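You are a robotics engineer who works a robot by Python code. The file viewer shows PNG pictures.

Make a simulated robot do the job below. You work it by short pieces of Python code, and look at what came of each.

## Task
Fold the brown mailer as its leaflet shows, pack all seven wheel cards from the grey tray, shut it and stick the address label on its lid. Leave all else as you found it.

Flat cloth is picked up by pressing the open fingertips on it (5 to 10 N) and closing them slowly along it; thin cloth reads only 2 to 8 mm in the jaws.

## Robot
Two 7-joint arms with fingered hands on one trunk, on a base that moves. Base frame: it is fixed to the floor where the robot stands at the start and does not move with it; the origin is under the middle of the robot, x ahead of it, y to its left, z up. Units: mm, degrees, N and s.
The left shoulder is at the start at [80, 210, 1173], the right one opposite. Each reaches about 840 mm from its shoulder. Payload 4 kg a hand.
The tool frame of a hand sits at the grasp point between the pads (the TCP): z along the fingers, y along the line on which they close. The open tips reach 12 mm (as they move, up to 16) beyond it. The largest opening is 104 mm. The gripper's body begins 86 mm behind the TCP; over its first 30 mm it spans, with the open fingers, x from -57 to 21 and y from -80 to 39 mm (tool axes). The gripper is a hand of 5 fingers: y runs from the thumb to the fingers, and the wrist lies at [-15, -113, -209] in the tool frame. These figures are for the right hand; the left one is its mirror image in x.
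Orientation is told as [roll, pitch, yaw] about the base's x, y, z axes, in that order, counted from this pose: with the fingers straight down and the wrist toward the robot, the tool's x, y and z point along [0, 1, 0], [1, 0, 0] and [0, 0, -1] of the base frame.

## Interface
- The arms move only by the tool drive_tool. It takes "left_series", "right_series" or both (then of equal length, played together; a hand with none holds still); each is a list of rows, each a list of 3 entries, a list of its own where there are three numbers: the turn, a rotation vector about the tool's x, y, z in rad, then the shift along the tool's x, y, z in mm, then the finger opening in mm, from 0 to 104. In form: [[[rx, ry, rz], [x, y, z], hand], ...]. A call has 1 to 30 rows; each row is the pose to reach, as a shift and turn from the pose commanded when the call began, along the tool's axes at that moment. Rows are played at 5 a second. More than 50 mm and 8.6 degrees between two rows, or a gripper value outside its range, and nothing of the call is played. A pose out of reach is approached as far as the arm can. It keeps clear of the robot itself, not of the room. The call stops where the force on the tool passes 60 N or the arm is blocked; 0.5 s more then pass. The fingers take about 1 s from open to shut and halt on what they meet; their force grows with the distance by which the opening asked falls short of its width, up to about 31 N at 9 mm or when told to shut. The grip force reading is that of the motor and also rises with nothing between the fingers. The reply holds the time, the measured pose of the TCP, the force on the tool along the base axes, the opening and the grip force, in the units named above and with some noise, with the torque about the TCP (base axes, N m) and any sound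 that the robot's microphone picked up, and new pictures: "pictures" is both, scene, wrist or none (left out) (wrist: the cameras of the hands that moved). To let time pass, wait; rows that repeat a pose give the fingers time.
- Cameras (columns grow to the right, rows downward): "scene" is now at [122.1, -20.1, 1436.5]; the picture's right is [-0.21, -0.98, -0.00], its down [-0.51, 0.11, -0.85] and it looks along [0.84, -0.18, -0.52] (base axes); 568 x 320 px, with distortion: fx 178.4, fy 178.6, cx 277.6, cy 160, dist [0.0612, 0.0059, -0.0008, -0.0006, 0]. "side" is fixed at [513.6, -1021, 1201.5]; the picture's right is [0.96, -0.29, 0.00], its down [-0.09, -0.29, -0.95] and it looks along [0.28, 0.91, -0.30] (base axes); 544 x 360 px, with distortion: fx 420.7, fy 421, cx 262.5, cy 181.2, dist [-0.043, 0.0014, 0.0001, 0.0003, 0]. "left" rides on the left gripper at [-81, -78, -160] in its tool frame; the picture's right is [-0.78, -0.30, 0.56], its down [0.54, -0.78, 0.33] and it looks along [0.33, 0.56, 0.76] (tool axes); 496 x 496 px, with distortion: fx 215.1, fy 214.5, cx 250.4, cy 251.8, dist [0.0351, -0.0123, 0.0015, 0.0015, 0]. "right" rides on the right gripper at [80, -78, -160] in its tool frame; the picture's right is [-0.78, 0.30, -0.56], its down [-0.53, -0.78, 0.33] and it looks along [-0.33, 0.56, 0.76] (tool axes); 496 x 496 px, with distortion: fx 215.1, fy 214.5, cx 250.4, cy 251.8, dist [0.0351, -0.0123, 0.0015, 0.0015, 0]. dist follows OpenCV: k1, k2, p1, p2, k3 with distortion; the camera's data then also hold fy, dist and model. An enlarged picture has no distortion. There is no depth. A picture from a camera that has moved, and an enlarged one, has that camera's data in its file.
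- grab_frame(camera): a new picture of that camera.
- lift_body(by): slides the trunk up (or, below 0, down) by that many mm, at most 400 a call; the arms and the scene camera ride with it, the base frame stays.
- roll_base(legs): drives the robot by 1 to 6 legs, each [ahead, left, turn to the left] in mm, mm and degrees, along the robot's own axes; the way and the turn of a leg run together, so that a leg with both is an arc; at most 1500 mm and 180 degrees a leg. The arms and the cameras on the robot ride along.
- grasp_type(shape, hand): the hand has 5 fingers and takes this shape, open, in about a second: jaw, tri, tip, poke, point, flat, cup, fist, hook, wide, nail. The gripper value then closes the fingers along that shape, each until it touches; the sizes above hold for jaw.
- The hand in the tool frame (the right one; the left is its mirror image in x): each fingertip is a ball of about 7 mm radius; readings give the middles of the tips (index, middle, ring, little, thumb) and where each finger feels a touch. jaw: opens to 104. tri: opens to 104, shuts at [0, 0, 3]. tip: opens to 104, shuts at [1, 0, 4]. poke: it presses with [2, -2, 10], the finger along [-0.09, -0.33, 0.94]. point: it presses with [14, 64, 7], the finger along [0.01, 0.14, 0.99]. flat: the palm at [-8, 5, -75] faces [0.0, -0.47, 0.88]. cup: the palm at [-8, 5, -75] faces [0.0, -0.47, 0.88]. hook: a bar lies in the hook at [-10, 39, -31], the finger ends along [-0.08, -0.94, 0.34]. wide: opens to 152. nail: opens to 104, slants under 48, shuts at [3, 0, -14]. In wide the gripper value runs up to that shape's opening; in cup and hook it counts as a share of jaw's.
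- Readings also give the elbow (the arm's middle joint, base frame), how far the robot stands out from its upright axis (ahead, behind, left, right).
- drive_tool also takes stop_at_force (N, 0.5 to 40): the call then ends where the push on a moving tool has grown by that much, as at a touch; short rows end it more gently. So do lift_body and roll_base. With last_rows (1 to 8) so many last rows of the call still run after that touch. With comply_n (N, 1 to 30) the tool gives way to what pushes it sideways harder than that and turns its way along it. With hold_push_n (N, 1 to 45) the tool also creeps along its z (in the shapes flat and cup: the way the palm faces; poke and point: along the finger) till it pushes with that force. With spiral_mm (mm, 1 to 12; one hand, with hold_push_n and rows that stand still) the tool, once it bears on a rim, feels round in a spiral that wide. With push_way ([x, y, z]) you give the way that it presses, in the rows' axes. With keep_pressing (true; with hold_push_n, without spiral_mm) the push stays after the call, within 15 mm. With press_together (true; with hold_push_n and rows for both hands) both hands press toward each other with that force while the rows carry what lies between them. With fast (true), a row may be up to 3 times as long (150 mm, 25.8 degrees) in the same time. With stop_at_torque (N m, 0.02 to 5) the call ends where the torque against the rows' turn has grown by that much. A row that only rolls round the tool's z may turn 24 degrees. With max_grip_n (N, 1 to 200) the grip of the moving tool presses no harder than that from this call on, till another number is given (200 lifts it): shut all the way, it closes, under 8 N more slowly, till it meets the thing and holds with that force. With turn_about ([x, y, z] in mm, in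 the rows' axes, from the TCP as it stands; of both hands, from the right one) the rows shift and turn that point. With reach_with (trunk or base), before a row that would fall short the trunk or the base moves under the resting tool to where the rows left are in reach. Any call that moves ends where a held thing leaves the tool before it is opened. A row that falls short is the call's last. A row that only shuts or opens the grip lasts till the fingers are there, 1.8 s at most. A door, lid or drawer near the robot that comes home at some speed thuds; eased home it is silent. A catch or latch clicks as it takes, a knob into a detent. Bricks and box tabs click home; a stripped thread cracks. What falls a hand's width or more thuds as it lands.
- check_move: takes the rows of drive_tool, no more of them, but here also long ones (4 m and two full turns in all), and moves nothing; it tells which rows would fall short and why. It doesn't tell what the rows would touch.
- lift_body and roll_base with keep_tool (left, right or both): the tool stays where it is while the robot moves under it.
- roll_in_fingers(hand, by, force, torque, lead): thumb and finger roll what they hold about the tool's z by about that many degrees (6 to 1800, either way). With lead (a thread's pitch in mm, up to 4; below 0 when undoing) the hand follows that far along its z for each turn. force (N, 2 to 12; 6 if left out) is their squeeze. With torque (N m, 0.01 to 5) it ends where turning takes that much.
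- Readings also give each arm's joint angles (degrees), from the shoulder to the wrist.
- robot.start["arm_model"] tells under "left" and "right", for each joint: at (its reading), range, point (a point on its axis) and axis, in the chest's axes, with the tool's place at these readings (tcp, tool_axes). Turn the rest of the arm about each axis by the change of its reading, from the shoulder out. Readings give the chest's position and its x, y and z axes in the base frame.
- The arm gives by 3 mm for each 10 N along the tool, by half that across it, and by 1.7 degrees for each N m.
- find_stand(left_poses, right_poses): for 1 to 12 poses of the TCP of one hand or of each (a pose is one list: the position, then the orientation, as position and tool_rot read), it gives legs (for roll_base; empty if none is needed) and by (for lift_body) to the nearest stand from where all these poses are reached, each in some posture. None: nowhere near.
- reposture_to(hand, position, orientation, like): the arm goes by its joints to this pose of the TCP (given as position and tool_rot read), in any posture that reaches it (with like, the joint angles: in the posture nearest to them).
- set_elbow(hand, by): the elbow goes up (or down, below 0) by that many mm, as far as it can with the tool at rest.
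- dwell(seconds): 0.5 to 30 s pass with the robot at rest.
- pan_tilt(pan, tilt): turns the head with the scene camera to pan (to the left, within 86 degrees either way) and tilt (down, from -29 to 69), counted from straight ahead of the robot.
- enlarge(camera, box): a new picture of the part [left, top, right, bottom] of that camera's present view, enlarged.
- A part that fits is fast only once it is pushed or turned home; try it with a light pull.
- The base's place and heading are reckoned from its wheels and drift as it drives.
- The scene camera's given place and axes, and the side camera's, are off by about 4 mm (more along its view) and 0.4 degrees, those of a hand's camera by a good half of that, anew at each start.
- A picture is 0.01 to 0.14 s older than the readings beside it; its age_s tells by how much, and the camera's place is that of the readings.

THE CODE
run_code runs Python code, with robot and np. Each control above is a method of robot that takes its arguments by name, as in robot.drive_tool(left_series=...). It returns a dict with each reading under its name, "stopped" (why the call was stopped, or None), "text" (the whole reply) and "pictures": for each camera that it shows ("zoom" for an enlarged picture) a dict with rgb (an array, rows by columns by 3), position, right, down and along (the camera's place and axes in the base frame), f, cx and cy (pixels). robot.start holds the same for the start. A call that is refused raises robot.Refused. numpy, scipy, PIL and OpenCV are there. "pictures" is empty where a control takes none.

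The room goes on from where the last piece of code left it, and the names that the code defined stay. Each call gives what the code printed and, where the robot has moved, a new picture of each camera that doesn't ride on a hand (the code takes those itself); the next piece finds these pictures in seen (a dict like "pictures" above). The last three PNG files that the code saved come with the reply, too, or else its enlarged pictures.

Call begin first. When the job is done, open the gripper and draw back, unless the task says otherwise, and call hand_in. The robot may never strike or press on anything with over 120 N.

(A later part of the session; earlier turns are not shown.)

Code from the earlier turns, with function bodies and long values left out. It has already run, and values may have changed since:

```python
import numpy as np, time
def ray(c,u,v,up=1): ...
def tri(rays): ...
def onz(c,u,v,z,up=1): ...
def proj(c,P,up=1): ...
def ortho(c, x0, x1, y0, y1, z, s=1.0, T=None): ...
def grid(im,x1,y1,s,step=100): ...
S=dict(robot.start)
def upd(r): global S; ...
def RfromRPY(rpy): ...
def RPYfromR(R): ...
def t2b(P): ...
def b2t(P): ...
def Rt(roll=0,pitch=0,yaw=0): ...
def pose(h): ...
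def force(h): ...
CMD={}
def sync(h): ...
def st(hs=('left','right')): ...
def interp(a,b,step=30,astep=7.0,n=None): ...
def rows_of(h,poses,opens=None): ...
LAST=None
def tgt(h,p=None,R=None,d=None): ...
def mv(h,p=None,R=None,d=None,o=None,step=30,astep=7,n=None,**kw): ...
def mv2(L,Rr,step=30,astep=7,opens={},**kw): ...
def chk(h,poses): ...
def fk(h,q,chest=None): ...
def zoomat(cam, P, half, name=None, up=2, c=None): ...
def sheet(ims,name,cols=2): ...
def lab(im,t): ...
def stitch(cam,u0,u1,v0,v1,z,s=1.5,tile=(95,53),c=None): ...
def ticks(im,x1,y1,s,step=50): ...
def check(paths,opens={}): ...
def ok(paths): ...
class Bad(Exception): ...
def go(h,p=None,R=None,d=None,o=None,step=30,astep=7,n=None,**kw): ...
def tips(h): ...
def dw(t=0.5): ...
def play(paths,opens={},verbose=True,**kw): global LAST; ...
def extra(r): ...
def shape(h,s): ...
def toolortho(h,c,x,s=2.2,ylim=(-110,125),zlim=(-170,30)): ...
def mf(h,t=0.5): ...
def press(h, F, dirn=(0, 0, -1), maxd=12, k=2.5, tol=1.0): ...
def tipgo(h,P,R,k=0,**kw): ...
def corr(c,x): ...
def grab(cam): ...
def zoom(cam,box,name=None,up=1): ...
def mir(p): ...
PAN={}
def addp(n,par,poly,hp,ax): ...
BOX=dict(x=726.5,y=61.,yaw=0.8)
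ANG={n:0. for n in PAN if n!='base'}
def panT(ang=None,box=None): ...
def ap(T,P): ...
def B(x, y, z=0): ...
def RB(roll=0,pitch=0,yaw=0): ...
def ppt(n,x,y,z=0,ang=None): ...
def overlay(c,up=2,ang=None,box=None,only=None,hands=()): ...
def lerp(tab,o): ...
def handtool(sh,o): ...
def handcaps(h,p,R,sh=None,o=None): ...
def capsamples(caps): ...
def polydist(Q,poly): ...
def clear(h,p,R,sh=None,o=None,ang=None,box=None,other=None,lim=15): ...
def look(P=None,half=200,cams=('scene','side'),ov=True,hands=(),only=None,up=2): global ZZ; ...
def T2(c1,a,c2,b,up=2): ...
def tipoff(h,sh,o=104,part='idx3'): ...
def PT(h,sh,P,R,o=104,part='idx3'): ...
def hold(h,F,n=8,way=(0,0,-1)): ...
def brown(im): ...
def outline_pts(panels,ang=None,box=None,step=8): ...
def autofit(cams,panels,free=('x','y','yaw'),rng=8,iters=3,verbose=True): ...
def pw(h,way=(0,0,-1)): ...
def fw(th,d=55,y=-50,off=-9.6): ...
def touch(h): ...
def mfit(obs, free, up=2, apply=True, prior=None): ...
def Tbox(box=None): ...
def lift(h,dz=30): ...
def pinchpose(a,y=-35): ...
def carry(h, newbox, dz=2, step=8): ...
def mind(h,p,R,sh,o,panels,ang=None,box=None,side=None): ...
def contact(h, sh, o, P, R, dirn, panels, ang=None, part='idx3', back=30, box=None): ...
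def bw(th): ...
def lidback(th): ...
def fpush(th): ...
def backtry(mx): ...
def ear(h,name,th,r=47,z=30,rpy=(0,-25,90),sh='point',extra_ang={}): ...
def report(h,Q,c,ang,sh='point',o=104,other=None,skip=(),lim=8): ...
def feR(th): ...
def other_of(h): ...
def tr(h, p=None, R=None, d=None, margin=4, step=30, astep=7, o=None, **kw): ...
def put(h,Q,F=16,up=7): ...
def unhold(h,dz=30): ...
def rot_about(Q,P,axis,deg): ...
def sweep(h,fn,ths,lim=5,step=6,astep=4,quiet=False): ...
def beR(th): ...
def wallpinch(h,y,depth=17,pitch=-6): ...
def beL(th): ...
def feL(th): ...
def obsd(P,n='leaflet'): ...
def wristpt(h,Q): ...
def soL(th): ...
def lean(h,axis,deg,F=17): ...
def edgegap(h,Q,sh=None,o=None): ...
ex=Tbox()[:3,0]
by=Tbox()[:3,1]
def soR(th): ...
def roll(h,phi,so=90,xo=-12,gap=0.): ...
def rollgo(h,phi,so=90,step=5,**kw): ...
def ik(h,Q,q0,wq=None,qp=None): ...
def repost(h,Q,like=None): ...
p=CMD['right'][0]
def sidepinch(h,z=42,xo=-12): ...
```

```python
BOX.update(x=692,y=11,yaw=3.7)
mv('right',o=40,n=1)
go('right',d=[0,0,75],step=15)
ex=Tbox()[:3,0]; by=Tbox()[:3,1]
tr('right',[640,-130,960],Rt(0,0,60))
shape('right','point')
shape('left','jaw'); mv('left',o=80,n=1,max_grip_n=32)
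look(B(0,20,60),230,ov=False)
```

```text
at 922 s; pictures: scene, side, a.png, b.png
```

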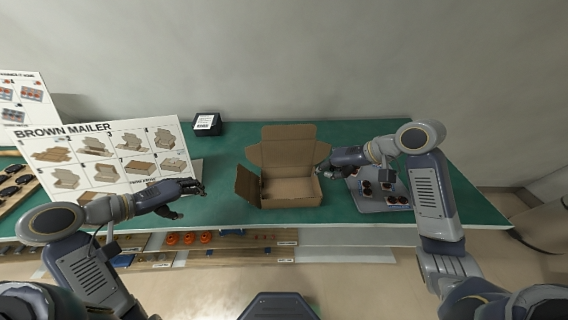

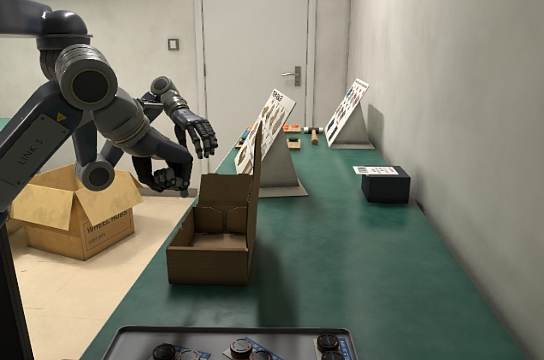

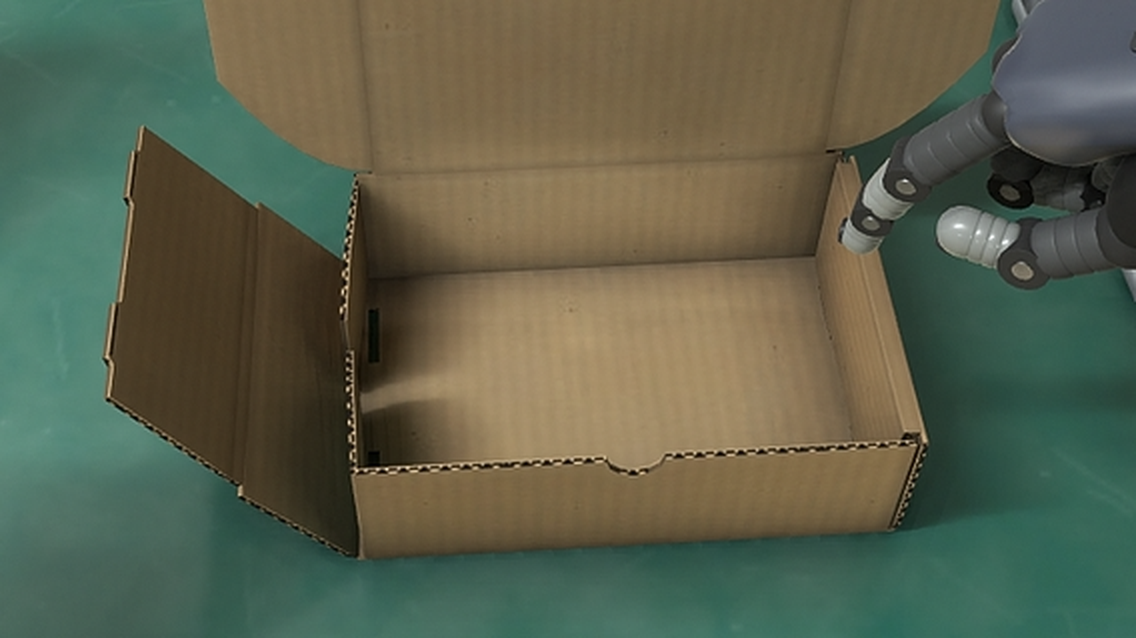

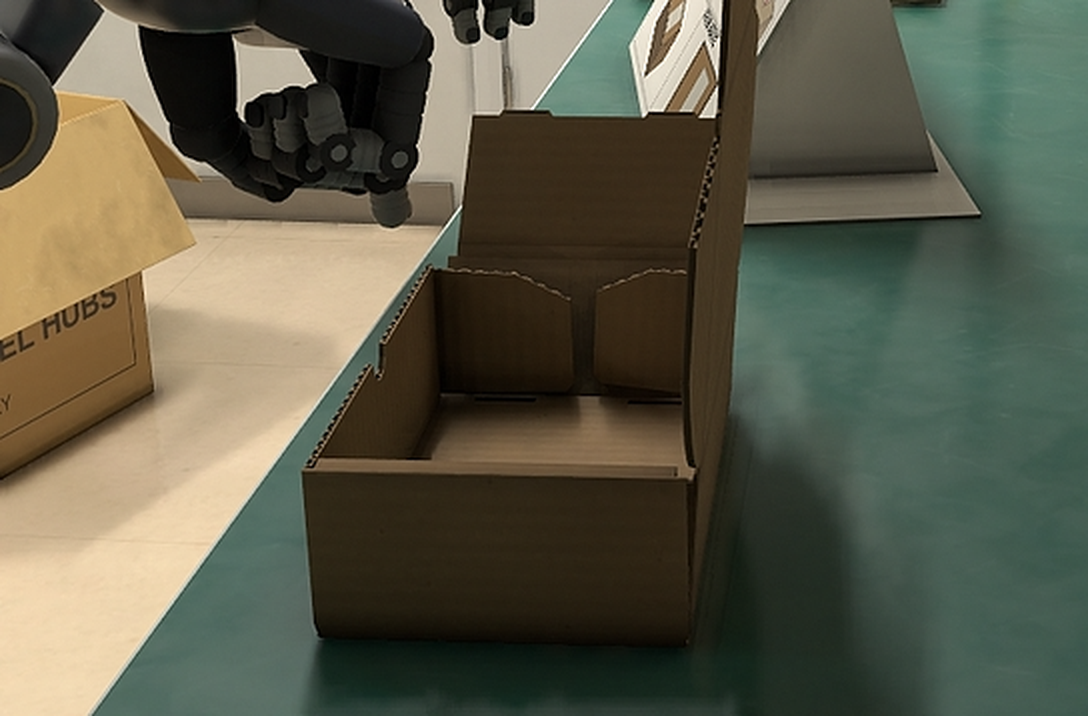

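```python
c,s=ZZ['scene'],ZZ['side']
mfit([(c,(355,471),'front',(-136.5,105)),(c,(917,441),'front',(-136.5,-105)),(c,(357,176),'back',(136.5,105)),(c,(841,153),'back',(136.5,-105)),(c,(143,127),'siL',(63.5,249.5)),(c,(110,399),'siL',(-63.5,249.5)),(c,(369,278),'base',(67.5,102,1.5)),(c,(816,256),'base',(67.5,-99.5,1.5)),
 (s,(303,471),'soR',(-70.5,-177,-1.5)),(s,(688,478),'soR',(70.5,-177,-1.5)),(s,(472,115),'siL',(-63.5,249.5)),(s,(694,247),'lfR',(244,-155))],['x','y','yaw','front','back','soL','lid'])
ex=Tbox()[:3,0]; by=Tbox()[:3,1]
Rh=PT('right','point',B(28,-12,10.1),RB(0,12,38))
print([c for c in clear('right',Rh[0]+[0,0,-3],Rh[1],'point',lim=20) if c[1] not in('base','table')])
oc=handcaps('right',*Rh)
for so,phi in ((46,0),(90,0),(90,90),(90,120),(90,180)):
    Q,o,ang=roll('left',phi,so); w=wristpt('left',Q)
    print(phi,Q[0],round(o),obsd(w),[x for x in clear('left',*Q,'jaw',o,ang=ang,other=oc,lim=5) if x[1] not in('siL',)])
path=[roll('left',0,46)[0],roll('left',10,82)[0]]+[roll('left',p)[0] for p in range(20,181,20)]
print(check({'left':path}).split('\n')[0])
```

```text
fit {'x': 693.7, 'y': 10.0, 'yaw': 3.5, 'front': 90.1, 'back': 86.0, 'soL': 54.6, 'lid': -0.5} res [ 0.8  0.1 -0.5  0.   0.2 -0.1  0.5 -0.  -0.5 -0.3 -0.  -0.1  2.3 -0.  -1.9  0.1  0.4 -1.3 -0.4 -1.  -0.5 -0.4 -0.   0.2]
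[(5.9, 'siR', 'lit2'), (6.6, 'siR', 'lit3'), (8.0, 'spR', 'lit2'), (8.0, 'spR', 'lit3'), (10.4, 'beR', 'lit2'), (11.4, 'beR', 'lit3'), (12.4, 'soR', 'lit2'), (13.1, 'soR', 'lit3'), (14.2, 'siR', 'lit1'), (14.8, 'siR', 'ring3'), (15.9, 'spR', 'lit1'), (16.1, 'spR', 'ring3'), (16.6, 'siR', 'ring2'), (18.2, 'beR', 'lit1')]
0 [667.3 246.6 858. ] 80 [70.9] []
0 [672.3 165.1 898. ] 80 [102.] []
90 [676.2  99.6 862.1] 65 [95.8] [(0.8, 'feL', 'th3'), (3.4, 'soL', 'th3')]
120 [676.3  98.2 850.6] 49 [138.5] [(-1.2, 'feL', 'th3'), (1.3, 'soL', 'th3')]
180 [675.4 113.7 838.7] 11 [196.] [(-2.1, 'feL', 'th3'), (0.5, 'soL', 'th3'), (4.9, 'feL', 'th2')]
every row is in reach
at 922 s; pictures: scene, side
```

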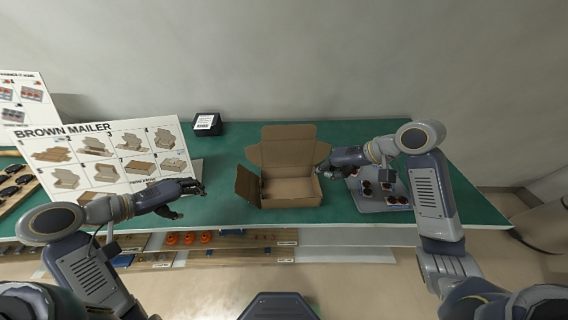

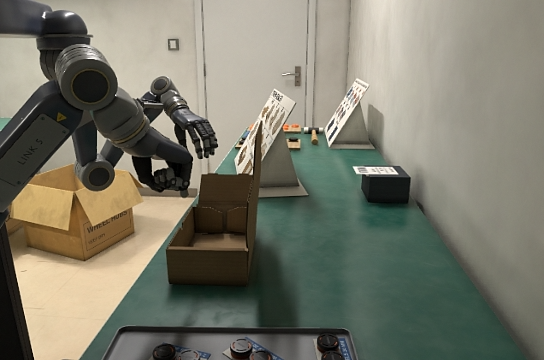

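```python
ANG.update(feL=90,beL=90)
Rh=PT('right','point',B(28,-6,10.1),RB(0,12,36))
tr('right',Rh[0]+[0,0,115]-ex*10,Rh[1])
tr('right',Rh[0]+[0,0,18],Rh[1])
put('right',Rh,18)
roll0=roll
def roll(h,phi,so=90,**kw):
    Q,o,ang=roll0(h,phi,so,**kw)
    a=np.interp(so,[46,86],[22,0])
    if h=='left' and a>0:
        F=Q[0]+Q[1]@np.array([15,o/2+7,3.5]); Q=rot_about(Q,F,[0,0,1],a)
    return Q,o,ang
Q,o,ang=roll('left',0,44); print(obsd(wristpt('left',Q)))
tr('left',Q[0]+[-50,25,25],Q[1]); st(['left'])
tr('left',*Q,margin=1,step=10)
for so,phi in ((56,0),(68,4),(80,10),(88,20),(90,35),(90,50),(90,65),(90,80),(90,95),(90,108)):
    ang=rollgo('left',phi,so)
    if np.linalg.norm(force('left'))>9: break
ANG.update(ang); st(['left'])
look(B(0,80,60),120,cams=('scene','right'))
```

```text
hold right [-4.4 -3.5 18.7] [724.1   5.7 809. ]
[153.4]
L p [603.4 265.7 877.6] rpy [ -0.1 -36.4 -64.5] F [ 0.3 -0.5 -0.5] w 80.0 gf 0.1 jaw q [  72   14  -38   95   84 -101  -76] elb [285. 321. 879.]
0 56 F [-0.4  0.2  0. ] [] w 79.9 /80 gf 0.0
4 68 F [-0.5  0.8  0.3] ['mid'] w 80.0 /80 gf 0.0
10 80 F [0.8 1.3 0.6] ['idx'] w 80.5 /80 gf 0.0
20 88 F [-1.   1.2  0.3] ['idx'] w 78.5 /80 gf 0.1
35 90 F [-0.3  1.9  0.3] ['idx', 'mid'] w 80.0 /80 gf 0.0
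50 90 F [-0.2  0.8  1.8] ['mid'] w 80.1 /80 gf 0.2
65 90 F [-0.2  1.8  1.1] ['mid'] w 77.1 /77 gf 0.1
80 90 F [0.3 1.2 0.8] ['mid'] w 70.7 /71 gf 0.0
95 90 F [-0.3 -0.3  1.1] ['mid'] w 62.2 /61 gf 0.1
108 90 F [-0.1  0.2  1.6] ['idx', 'mid'] w 55.8 /55 gf 0.0
L p [676.   98.6 854.8] rpy [  0.3 -29.6 -86.7] F [-0.1  0.2  1.6] w 55.8 gf 0.0 jaw q [ 37  33 -48  76  89 -81 -76] elb [392. 362. 916.]
at 949 s; pictures: scene, side, a.png, b.png
```

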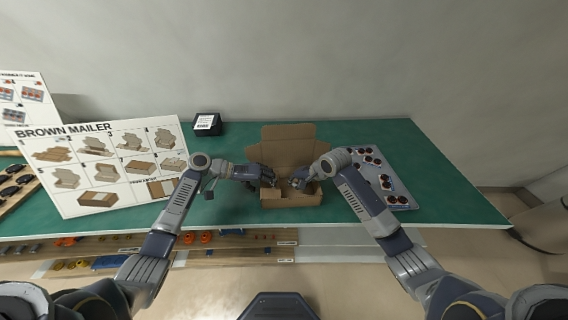

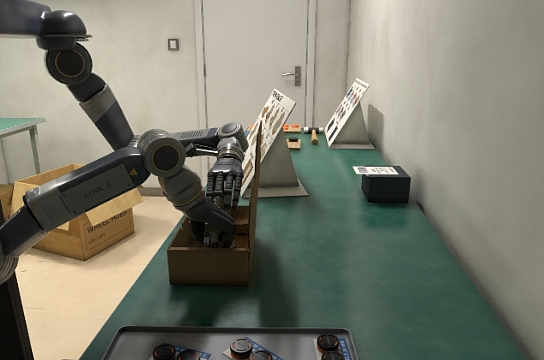

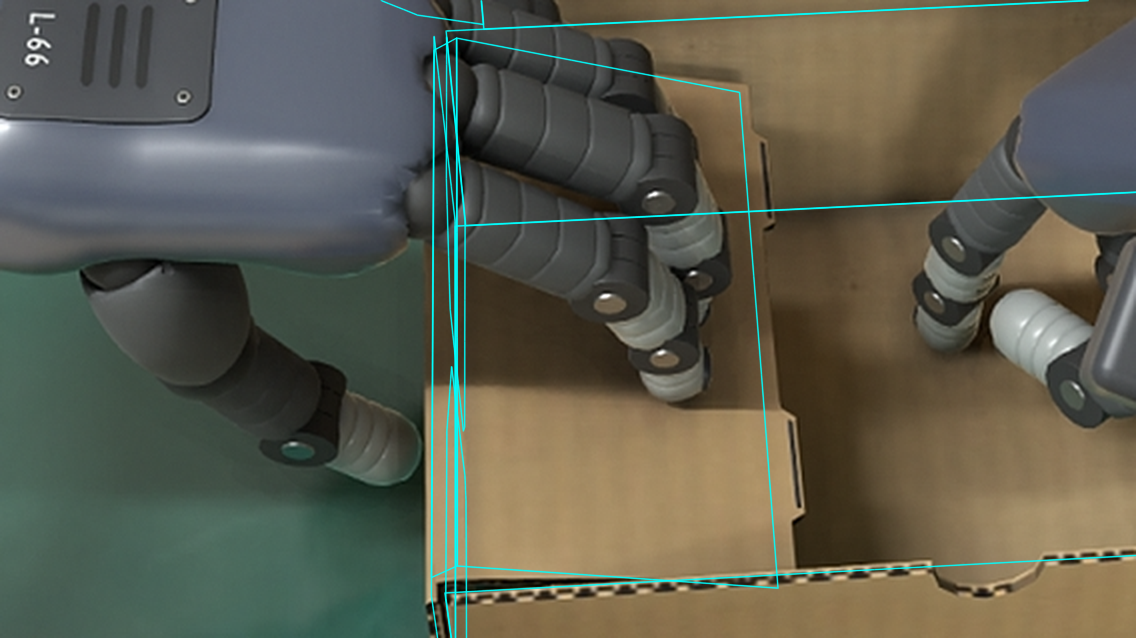

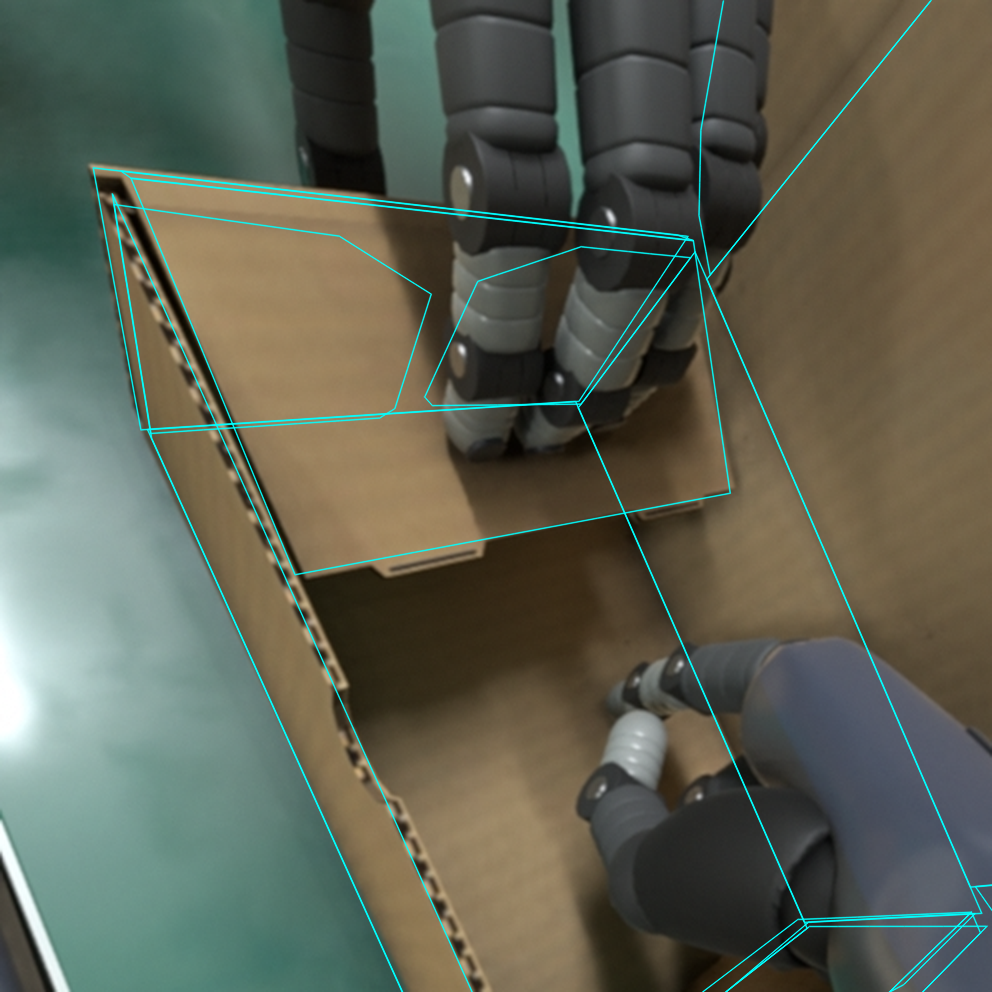

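```python
import inspect
st()
print(BOX,ANG)
```

```text
L p [676.   98.6 854.8] rpy [  0.3 -29.6 -86.7] F [-0.1  0.2  1.6] w 55.8 gf 0.0 jaw q [ 37  33 -48  76  89 -81 -76] elb [392. 362. 916.]
R p [686.6 -45.4 818.1] rpy [ 0.3  9.4 39.5] F [-3.3 -4.1 17.7] w 0.0 gf 0.0 point q [ 32  36 -58  92  36 -83  -7] elb [ 408. -263.  922.]
{'x': np.float64(693.7097906459369), 'y': np.float64(9.951873989377164), 'yaw': np.float64(3.474620811343821)} {'front': np.float64(90.0753748752943), 'back': np.float64(85.99184513891983), 'lid': np.float64(-0.5423117624127294), 'tuck': 0.0, 'feL': 90, 'beL': 90, 'soL': 90, 'spL': 54.0, 'siL': 54.0, 'lfL': 0.0, 'feR': 90, 'beR': 90, 'soR': 90, 'spR': 90, 'siR': 90, 'lfR': np.float64(3.7468443734475)}
at 949 s; pictures: none, as the robot has not moved
```

```python
for ph in (120,132,144,156):
    ANG.update({k:v for k,v in rollgo('left',ph,90).items() if k in('spL','siL')})
st()
look(B(0,80,50),150,hands=())
```

```text
120 90 F [ 0.4 -0.3  2.4] ['idx', 'mid', 'ring', 'thumb'] w 42.6 /49 gf 1.9
132 90 F [-0.  -1.   2.9] ['idx', 'mid', 'ring'] w 42.8 /42 gf 0.1
144 90 F [ 0.6 -1.4  1.6] ['idx', 'mid', 'ring', 'thumb'] w 36.2 /34 gf 5.1
156 90 F [-0.1  2.6  1.4] ['idx', 'mid', 'thumb'] w 27.9 /26 gf 13.3
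L p [675.9 107.5 839.8] rpy [  0.2  -5.6 -86.7] F [-0.1  2.6  1.4] w 27.9 gf 13.3 jaw q [ 33  42 -57  82  72 -82 -58] elb [428. 379. 946.]
R p [687.6 -44.6 818.9] rpy [ 0.2  9.3 39.5] F [-2.3 -3.3 18. ] w 96.1 gf 0.1 point q [ 32  36 -58  92  36 -83  -6] elb [ 408. -263.  922.]
at 954 s; pictures: scene, side, a.png, b.png
```

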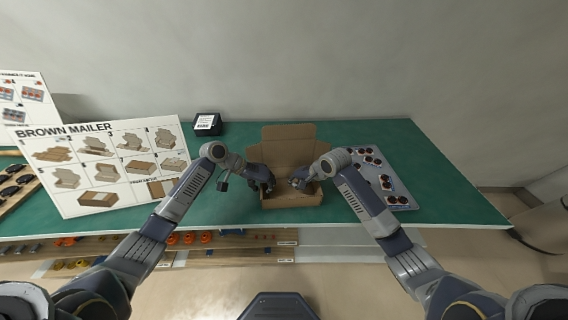

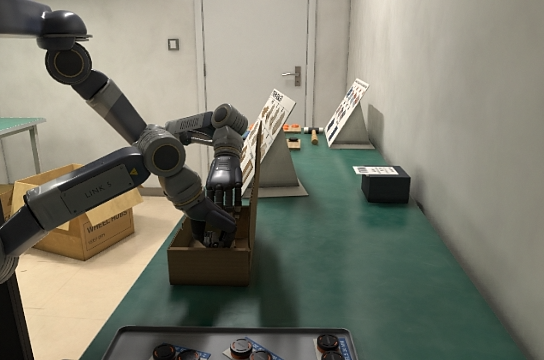

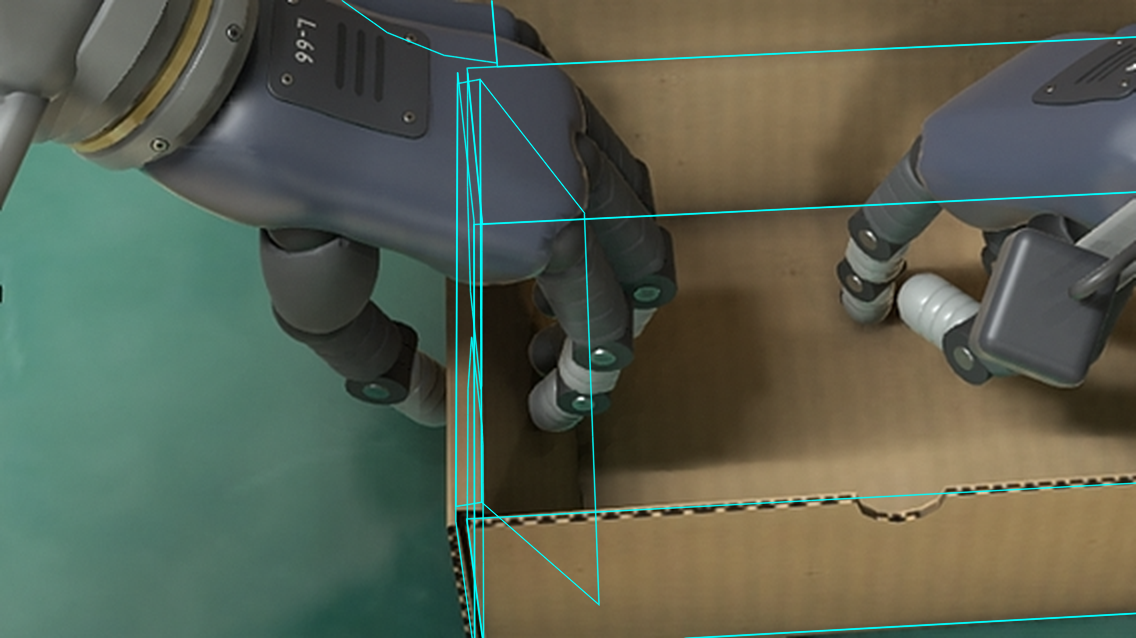

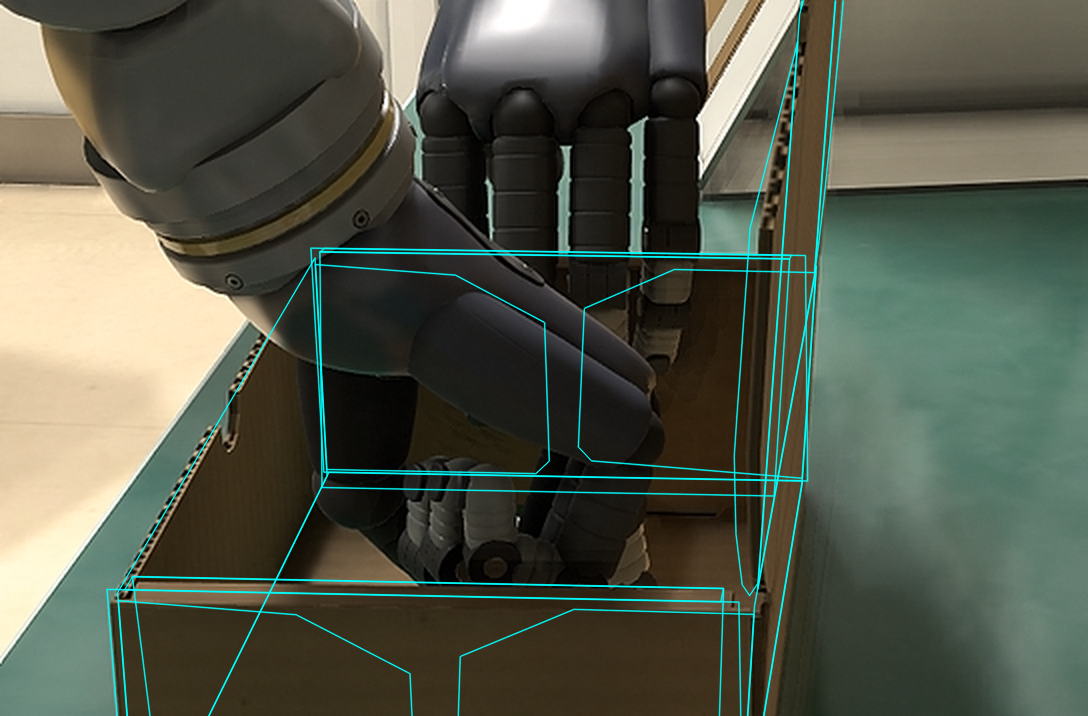

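```python
h='left'
print(ex,by, np.linalg.inv(Tbox())@np.r_[pose(h)[0],1])
r=mv(h,d=-3*by,o=33,n=2); print(force(h),touch(h),S['left_gripper_width'],S['left_finger_force'])
r=mv(h,d=np.array([0,0,-16.5])-1.5*by,o=35,n=4); print(force(h),touch(h),S['left_gripper_width'],S['left_finger_force'],pose(h)[0])
for o,dy,dz in ((29,2.5,0),(23,2.5,0.5)):
    r=mv(h,d=dy*by+np.array([0,0,dz]),o=o,n=3); print(o,force(h),touch(h),S['left_gripper_width'],S['left_finger_force'],force('right'),r['stopped'])
```

```text
[1.  0.1 0. ] [-0.1  1.   0. ] [-11.8  98.5  38.    1. ]
[0.8 1.4 1.8] ['idx', 'thumb'] 31.7 0.1
[1.  2.5 4.2] ['idx', 'mid', 'thumb'] 33.3 0.1 [676.6 103.2 824.4]
29 [0.1 0.3 2.5] ['idx', 'ring', 'thumb'] 27.4 1.5 [-1.8 -2.8 16.8] None
23 [-0.   0.3 -0.3] ['idx', 'mid', 'ring', 'thumb'] 23.8 4.2 [-1.8 -2.8 17.3] None
at 959 s; pictures: scene, side
```

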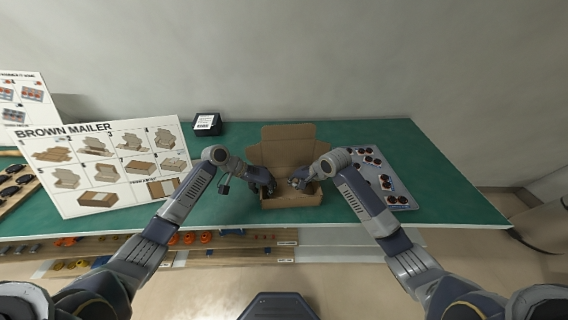

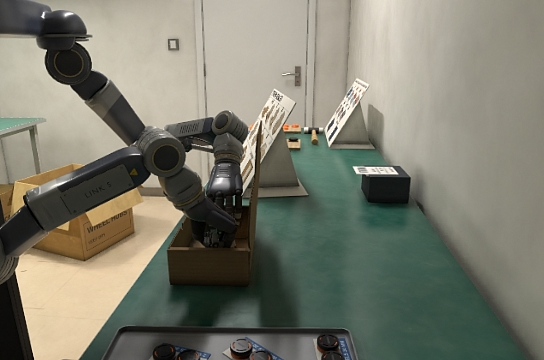

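```python
for o,dy,dz in ((17,2,0.7),(11,2,0.7),(5,1.0,0.5)):
    r=mv(h,d=dy*by+np.array([0,0,dz]),o=o,n=3); print(o,force(h),touch(h),S['left_gripper_width'],S['left_finger_force'],force('right'),r['stopped'])
print(LAST['text'][-400:])
```

```text
17 [-0.8  1.6 -1.5] ['idx', 'mid', 'ring', 'thumb'] 21.6 16.3 [-2.5 -2.7 18. ] None
11 [ 0.9  2.5 -5.5] ['idx', 'mid', 'ring', 'thumb'] 12.0 12.7 [-2.1 -3.9 18.8] None
     heard : click, click
5 [-0.2  1.7 -6.4] ['idx', 'mid', 'ring', 'lit', 'thumb'] 8.5 16.6 [-1.4 -3.2 17.5] None
402.0, 924.4]
left joints allow a turn about the tool's z of: [130.0, -140.0]
trunk travel left (down, up): [-549.0, 291.0]
robot x, y, heading: [201.7, -29.7, -22.8]
stands out: [559.0, 270.0, 400.0, 385.0]
chest position: [202.3, -30.8, 1173.4]
chest axes: [[0.9211, -0.3894, -0.0012], [0.3894, 0.9211, 0.0002], [0.001, -0.0006, 1.0]]
head pan, tilt: [0.1, 48.1]
heard: click, click
stops so far: 1
at 963 s; pictures: scene, side
```

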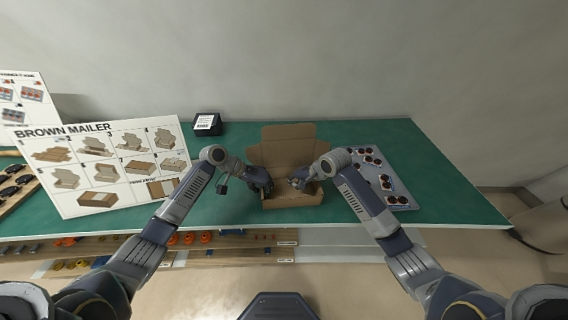

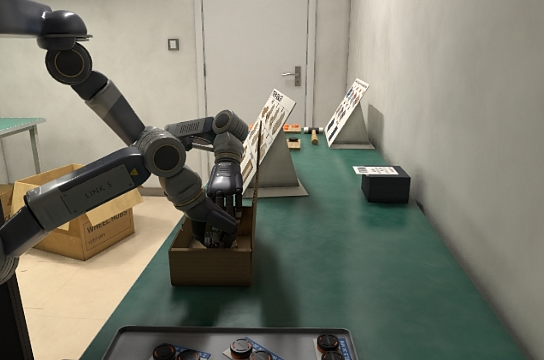

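```python
ANG.update(spL=90,siL=90)
r=mv('left',o=36,n=5); print(force('left'),touch('left'))
r=go('left',d=[0,0,40],step=10,o=40); print(force('left'),touch('left'))
r=go('left',d=[-5,0,60],step=15); print(force('left'),touch('left'))
unhold('right',40)
tr('right',d=[-10,-20,70])
st()
look(B(0,0,50),200)
```

```text
heard : click, click, click, click
[ 0.7 -0.8  0.4] []
[-0.1  0.2  0.1] []
[0.7 1.2 0.3] []
  hold right [ 1.2 -0.7  5. ] [724.4   4.2 809.6]
L p [671.2 111.7 924.3] rpy [  0.   -5.7 -86.7] F [-0.1 -0.9  0.1] w 39.6 gf 0.1 jaw q [ 31  50 -51  89  76 -90 -48] elb [459. 387. 970.]
R p [676.3 -64.7 928.8] rpy [ 0.  11.9 39.5] F [-0.1  0.5 -0.4] w 0.1 gf 0.0 point q [  29   49  -49  100   45 -102    0] elb [ 459. -277.  966.]
at 973 s; pictures: scene, side, a.png, b.png
```

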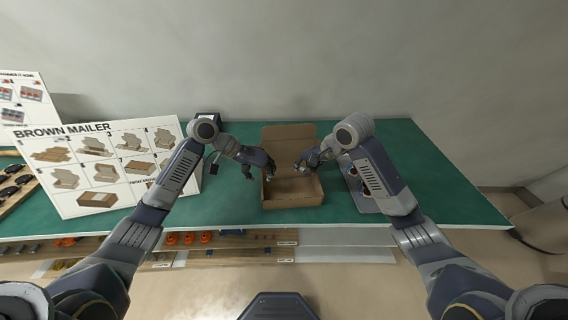

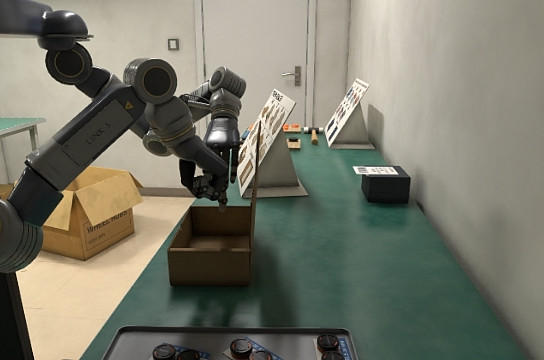

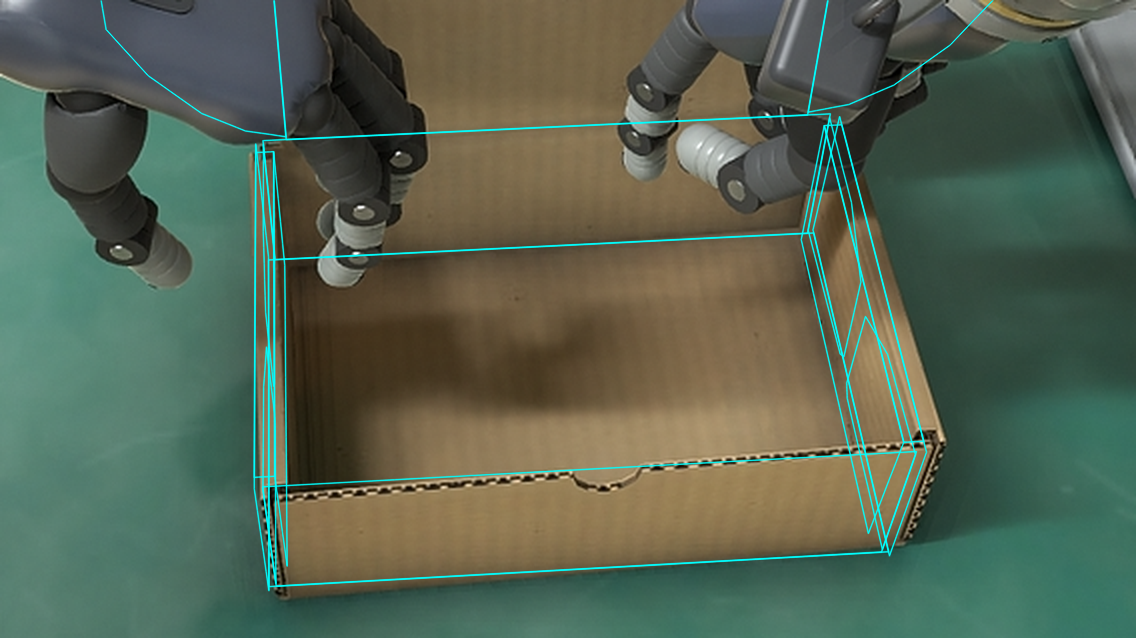

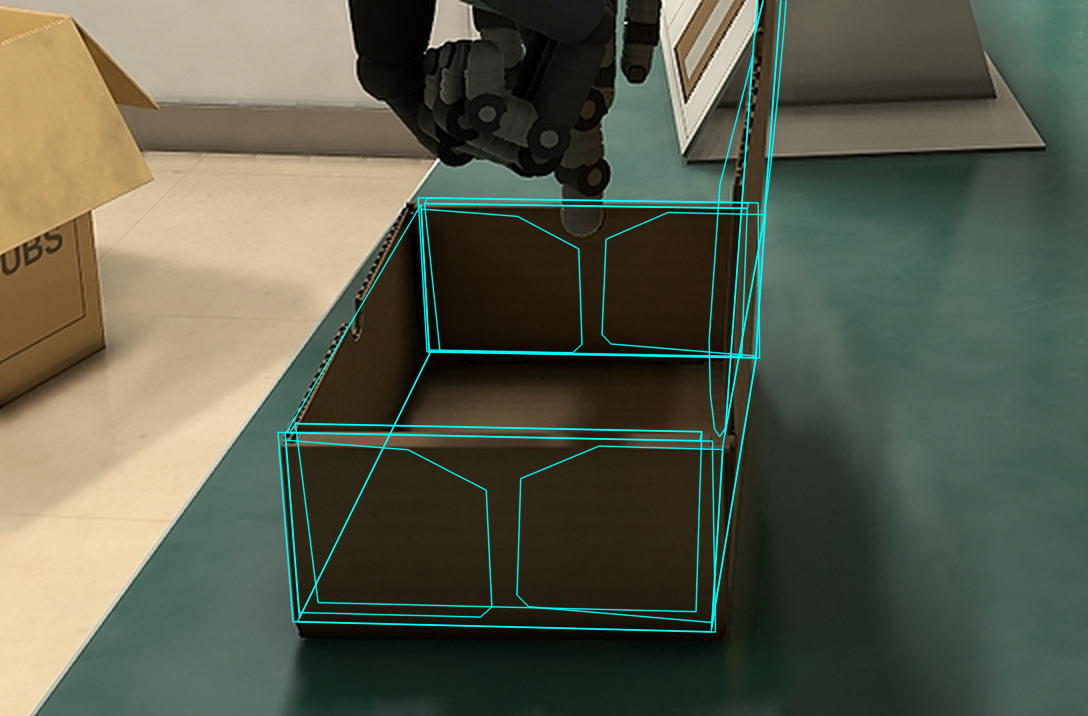

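```python
tr('left',d=[-30,60,40])
tr('right',d=[-30,-80,40])
look(B(0,0,40),170,ov=False)
z=zoomat('right',B(0,100,30),120,'c.png',c=grab('right'))
st()
```

```text
L p [639.4 172.5 963.8] rpy [  0.   -5.7 -86.7] F [ 0.5 -0.1  0.1] w 39.4 gf 0.1 jaw q [  41   51  -48   97   83 -100  -46] elb [435. 418. 973.]
R p [ 643.9 -144.9  967.8] rpy [-0.  12.  39.5] F [ 0.8 -0.  -0.1] w 0.1 gf 0.1 point q [  46   56  -52  107   60 -105   -2] elb [ 429. -347.  995.]
at 976 s; pictures: scene, side, a.png, b.png, c.png
```

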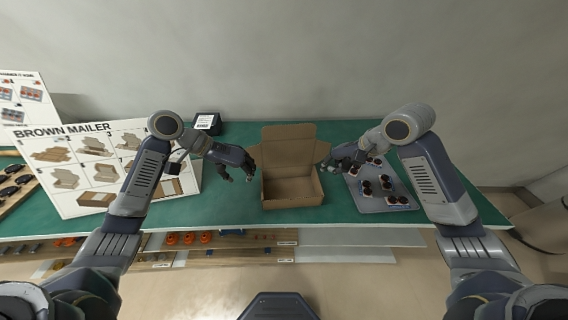

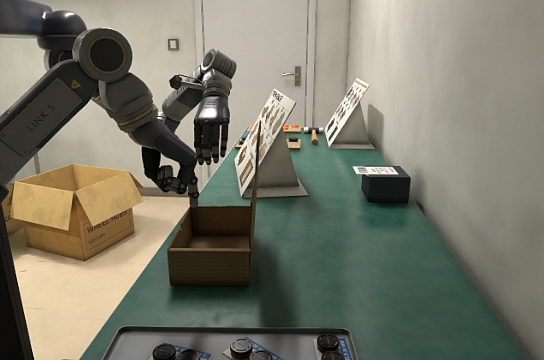

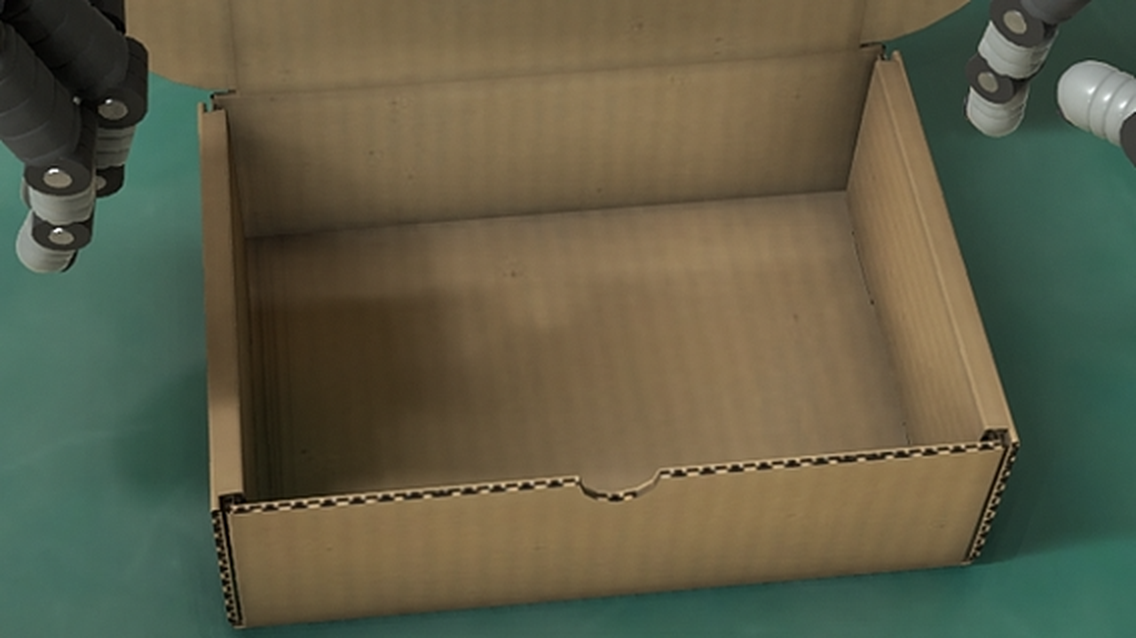

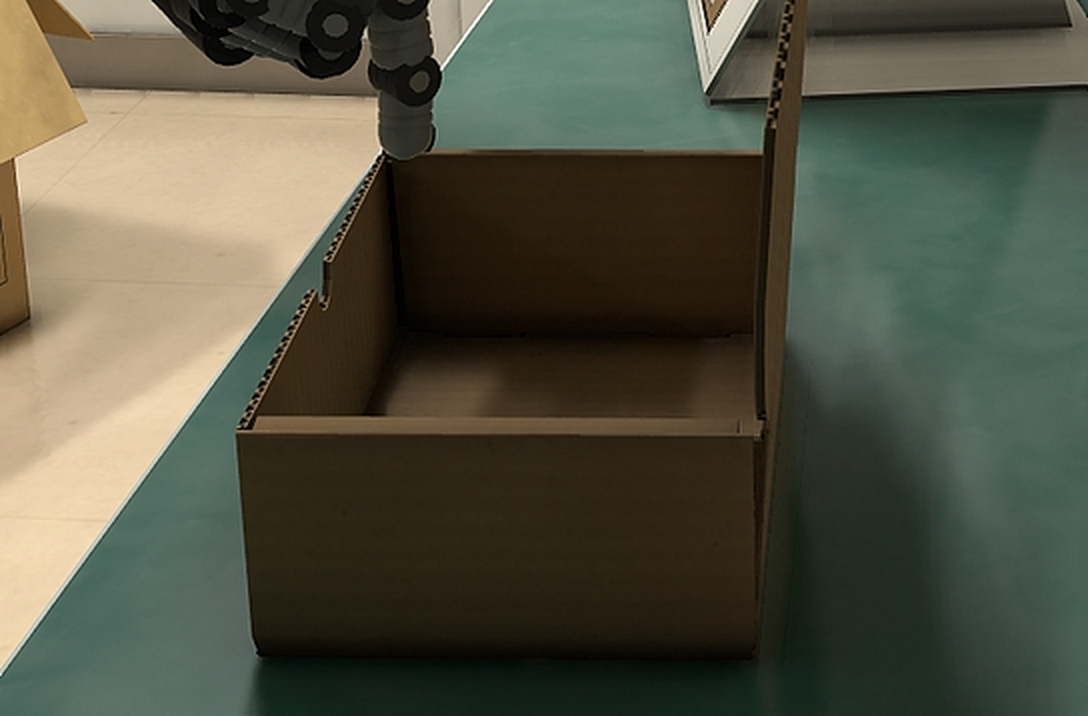

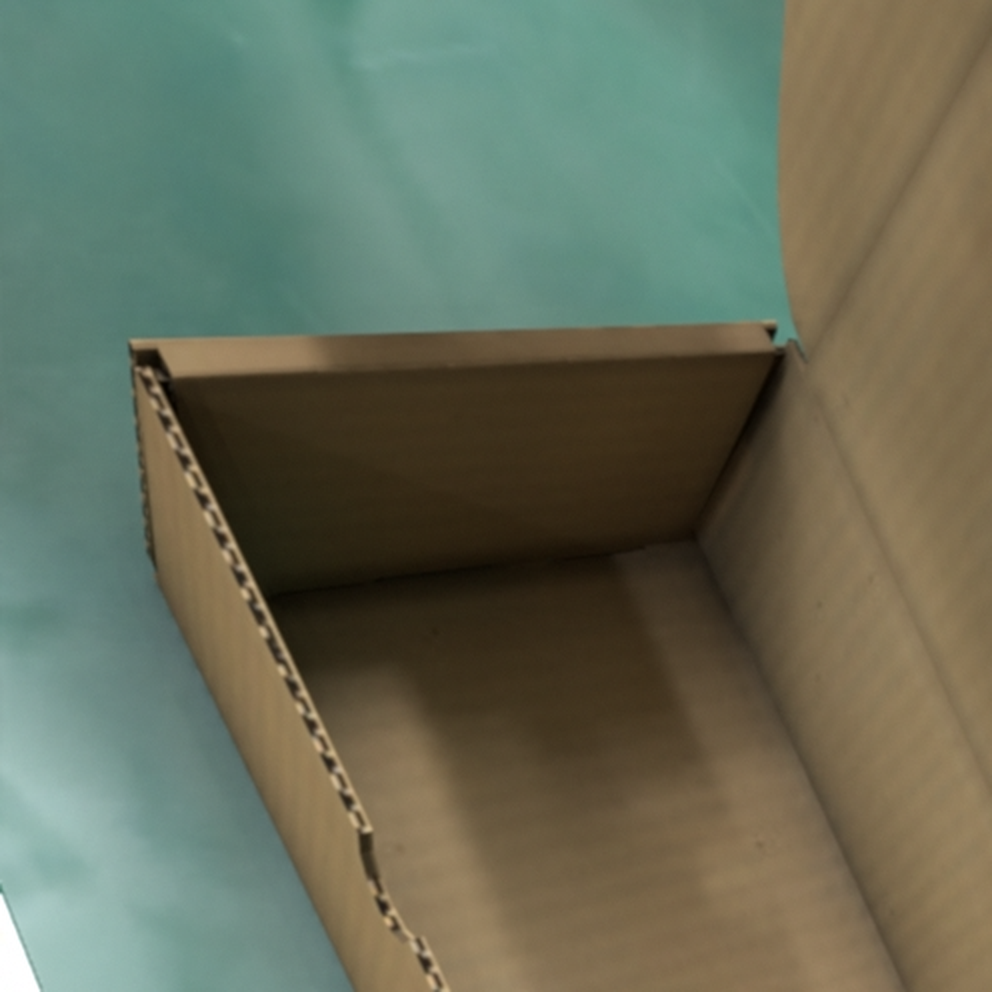

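```python
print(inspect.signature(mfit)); 
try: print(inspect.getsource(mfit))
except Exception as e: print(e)
for k,v in PAN.items(): print(k,v)
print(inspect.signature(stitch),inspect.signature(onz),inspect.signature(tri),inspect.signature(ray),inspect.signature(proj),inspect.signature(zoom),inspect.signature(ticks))
ZB=dict(ZZ)
z=zoomat('scene',np.array([780,-335,810]),230,'a.png',c=grab('scene'))
z=zoomat('side',np.array([780,-335,810]),200,'b.png',c=grab('side'))
```

```text
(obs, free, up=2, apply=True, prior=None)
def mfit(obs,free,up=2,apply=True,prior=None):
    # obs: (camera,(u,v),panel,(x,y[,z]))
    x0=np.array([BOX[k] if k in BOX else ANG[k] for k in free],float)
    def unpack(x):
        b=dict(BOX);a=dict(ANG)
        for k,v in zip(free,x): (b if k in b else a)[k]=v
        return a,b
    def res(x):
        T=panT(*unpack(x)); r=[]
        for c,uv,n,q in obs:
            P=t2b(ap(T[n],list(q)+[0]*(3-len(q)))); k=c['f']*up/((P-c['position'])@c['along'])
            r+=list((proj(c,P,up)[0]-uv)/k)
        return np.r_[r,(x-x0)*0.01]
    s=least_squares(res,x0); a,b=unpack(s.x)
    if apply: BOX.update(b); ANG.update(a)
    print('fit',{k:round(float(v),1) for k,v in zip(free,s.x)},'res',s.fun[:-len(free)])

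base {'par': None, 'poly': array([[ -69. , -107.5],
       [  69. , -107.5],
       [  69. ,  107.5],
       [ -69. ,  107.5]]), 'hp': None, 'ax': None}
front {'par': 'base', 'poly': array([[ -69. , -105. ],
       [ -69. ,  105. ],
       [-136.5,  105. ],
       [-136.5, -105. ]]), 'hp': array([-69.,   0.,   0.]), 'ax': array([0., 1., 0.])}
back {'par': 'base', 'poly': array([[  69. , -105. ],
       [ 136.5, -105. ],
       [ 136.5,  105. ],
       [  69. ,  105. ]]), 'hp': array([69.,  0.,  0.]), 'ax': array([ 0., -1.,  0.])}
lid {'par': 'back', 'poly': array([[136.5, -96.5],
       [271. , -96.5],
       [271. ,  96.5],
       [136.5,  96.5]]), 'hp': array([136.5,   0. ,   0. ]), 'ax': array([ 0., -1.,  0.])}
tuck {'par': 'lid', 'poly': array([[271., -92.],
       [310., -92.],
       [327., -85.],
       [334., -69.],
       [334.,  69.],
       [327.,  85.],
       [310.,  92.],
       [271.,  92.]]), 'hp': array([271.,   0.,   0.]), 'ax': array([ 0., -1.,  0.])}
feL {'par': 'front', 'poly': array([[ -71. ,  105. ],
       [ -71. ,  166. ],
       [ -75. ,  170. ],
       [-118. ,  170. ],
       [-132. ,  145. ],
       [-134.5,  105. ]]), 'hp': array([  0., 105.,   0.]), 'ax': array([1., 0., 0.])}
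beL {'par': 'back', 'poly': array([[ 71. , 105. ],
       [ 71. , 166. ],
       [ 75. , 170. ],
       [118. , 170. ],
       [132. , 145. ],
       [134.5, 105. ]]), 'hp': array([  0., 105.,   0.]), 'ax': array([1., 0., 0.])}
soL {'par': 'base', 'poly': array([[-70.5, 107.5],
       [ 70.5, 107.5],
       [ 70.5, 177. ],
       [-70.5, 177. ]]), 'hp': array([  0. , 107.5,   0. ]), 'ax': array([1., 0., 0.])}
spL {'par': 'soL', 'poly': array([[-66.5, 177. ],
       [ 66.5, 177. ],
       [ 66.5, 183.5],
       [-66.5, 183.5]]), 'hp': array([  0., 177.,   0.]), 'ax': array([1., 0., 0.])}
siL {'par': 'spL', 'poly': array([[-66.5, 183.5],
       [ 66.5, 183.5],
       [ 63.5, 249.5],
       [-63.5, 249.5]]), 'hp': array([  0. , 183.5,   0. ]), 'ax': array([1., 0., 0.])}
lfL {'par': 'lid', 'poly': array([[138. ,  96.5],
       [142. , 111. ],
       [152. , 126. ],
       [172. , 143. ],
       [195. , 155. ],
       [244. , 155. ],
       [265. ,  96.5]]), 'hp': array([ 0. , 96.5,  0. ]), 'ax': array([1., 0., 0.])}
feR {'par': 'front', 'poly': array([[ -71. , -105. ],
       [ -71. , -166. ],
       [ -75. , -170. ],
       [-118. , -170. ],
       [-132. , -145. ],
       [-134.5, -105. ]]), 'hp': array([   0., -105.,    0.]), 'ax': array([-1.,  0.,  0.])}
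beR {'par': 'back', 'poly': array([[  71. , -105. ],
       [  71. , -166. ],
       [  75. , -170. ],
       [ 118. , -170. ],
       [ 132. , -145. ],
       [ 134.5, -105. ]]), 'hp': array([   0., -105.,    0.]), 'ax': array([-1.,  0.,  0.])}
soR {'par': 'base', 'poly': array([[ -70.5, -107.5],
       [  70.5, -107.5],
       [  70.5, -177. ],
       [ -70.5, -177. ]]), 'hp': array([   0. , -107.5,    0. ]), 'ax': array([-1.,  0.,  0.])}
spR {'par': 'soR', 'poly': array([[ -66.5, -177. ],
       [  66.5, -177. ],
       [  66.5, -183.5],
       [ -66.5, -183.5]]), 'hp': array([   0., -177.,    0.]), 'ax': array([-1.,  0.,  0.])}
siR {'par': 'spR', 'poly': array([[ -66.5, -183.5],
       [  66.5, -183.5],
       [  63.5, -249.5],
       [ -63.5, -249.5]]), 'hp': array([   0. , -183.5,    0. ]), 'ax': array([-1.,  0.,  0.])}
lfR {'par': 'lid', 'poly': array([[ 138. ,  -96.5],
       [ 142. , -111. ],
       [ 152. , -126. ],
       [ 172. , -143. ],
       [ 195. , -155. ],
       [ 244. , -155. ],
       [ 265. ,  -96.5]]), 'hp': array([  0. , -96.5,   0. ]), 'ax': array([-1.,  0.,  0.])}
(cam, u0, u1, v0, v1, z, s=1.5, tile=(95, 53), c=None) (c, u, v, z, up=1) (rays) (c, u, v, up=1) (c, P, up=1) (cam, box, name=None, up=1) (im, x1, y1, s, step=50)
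at 976 s; pictures: a.png, b.png
```

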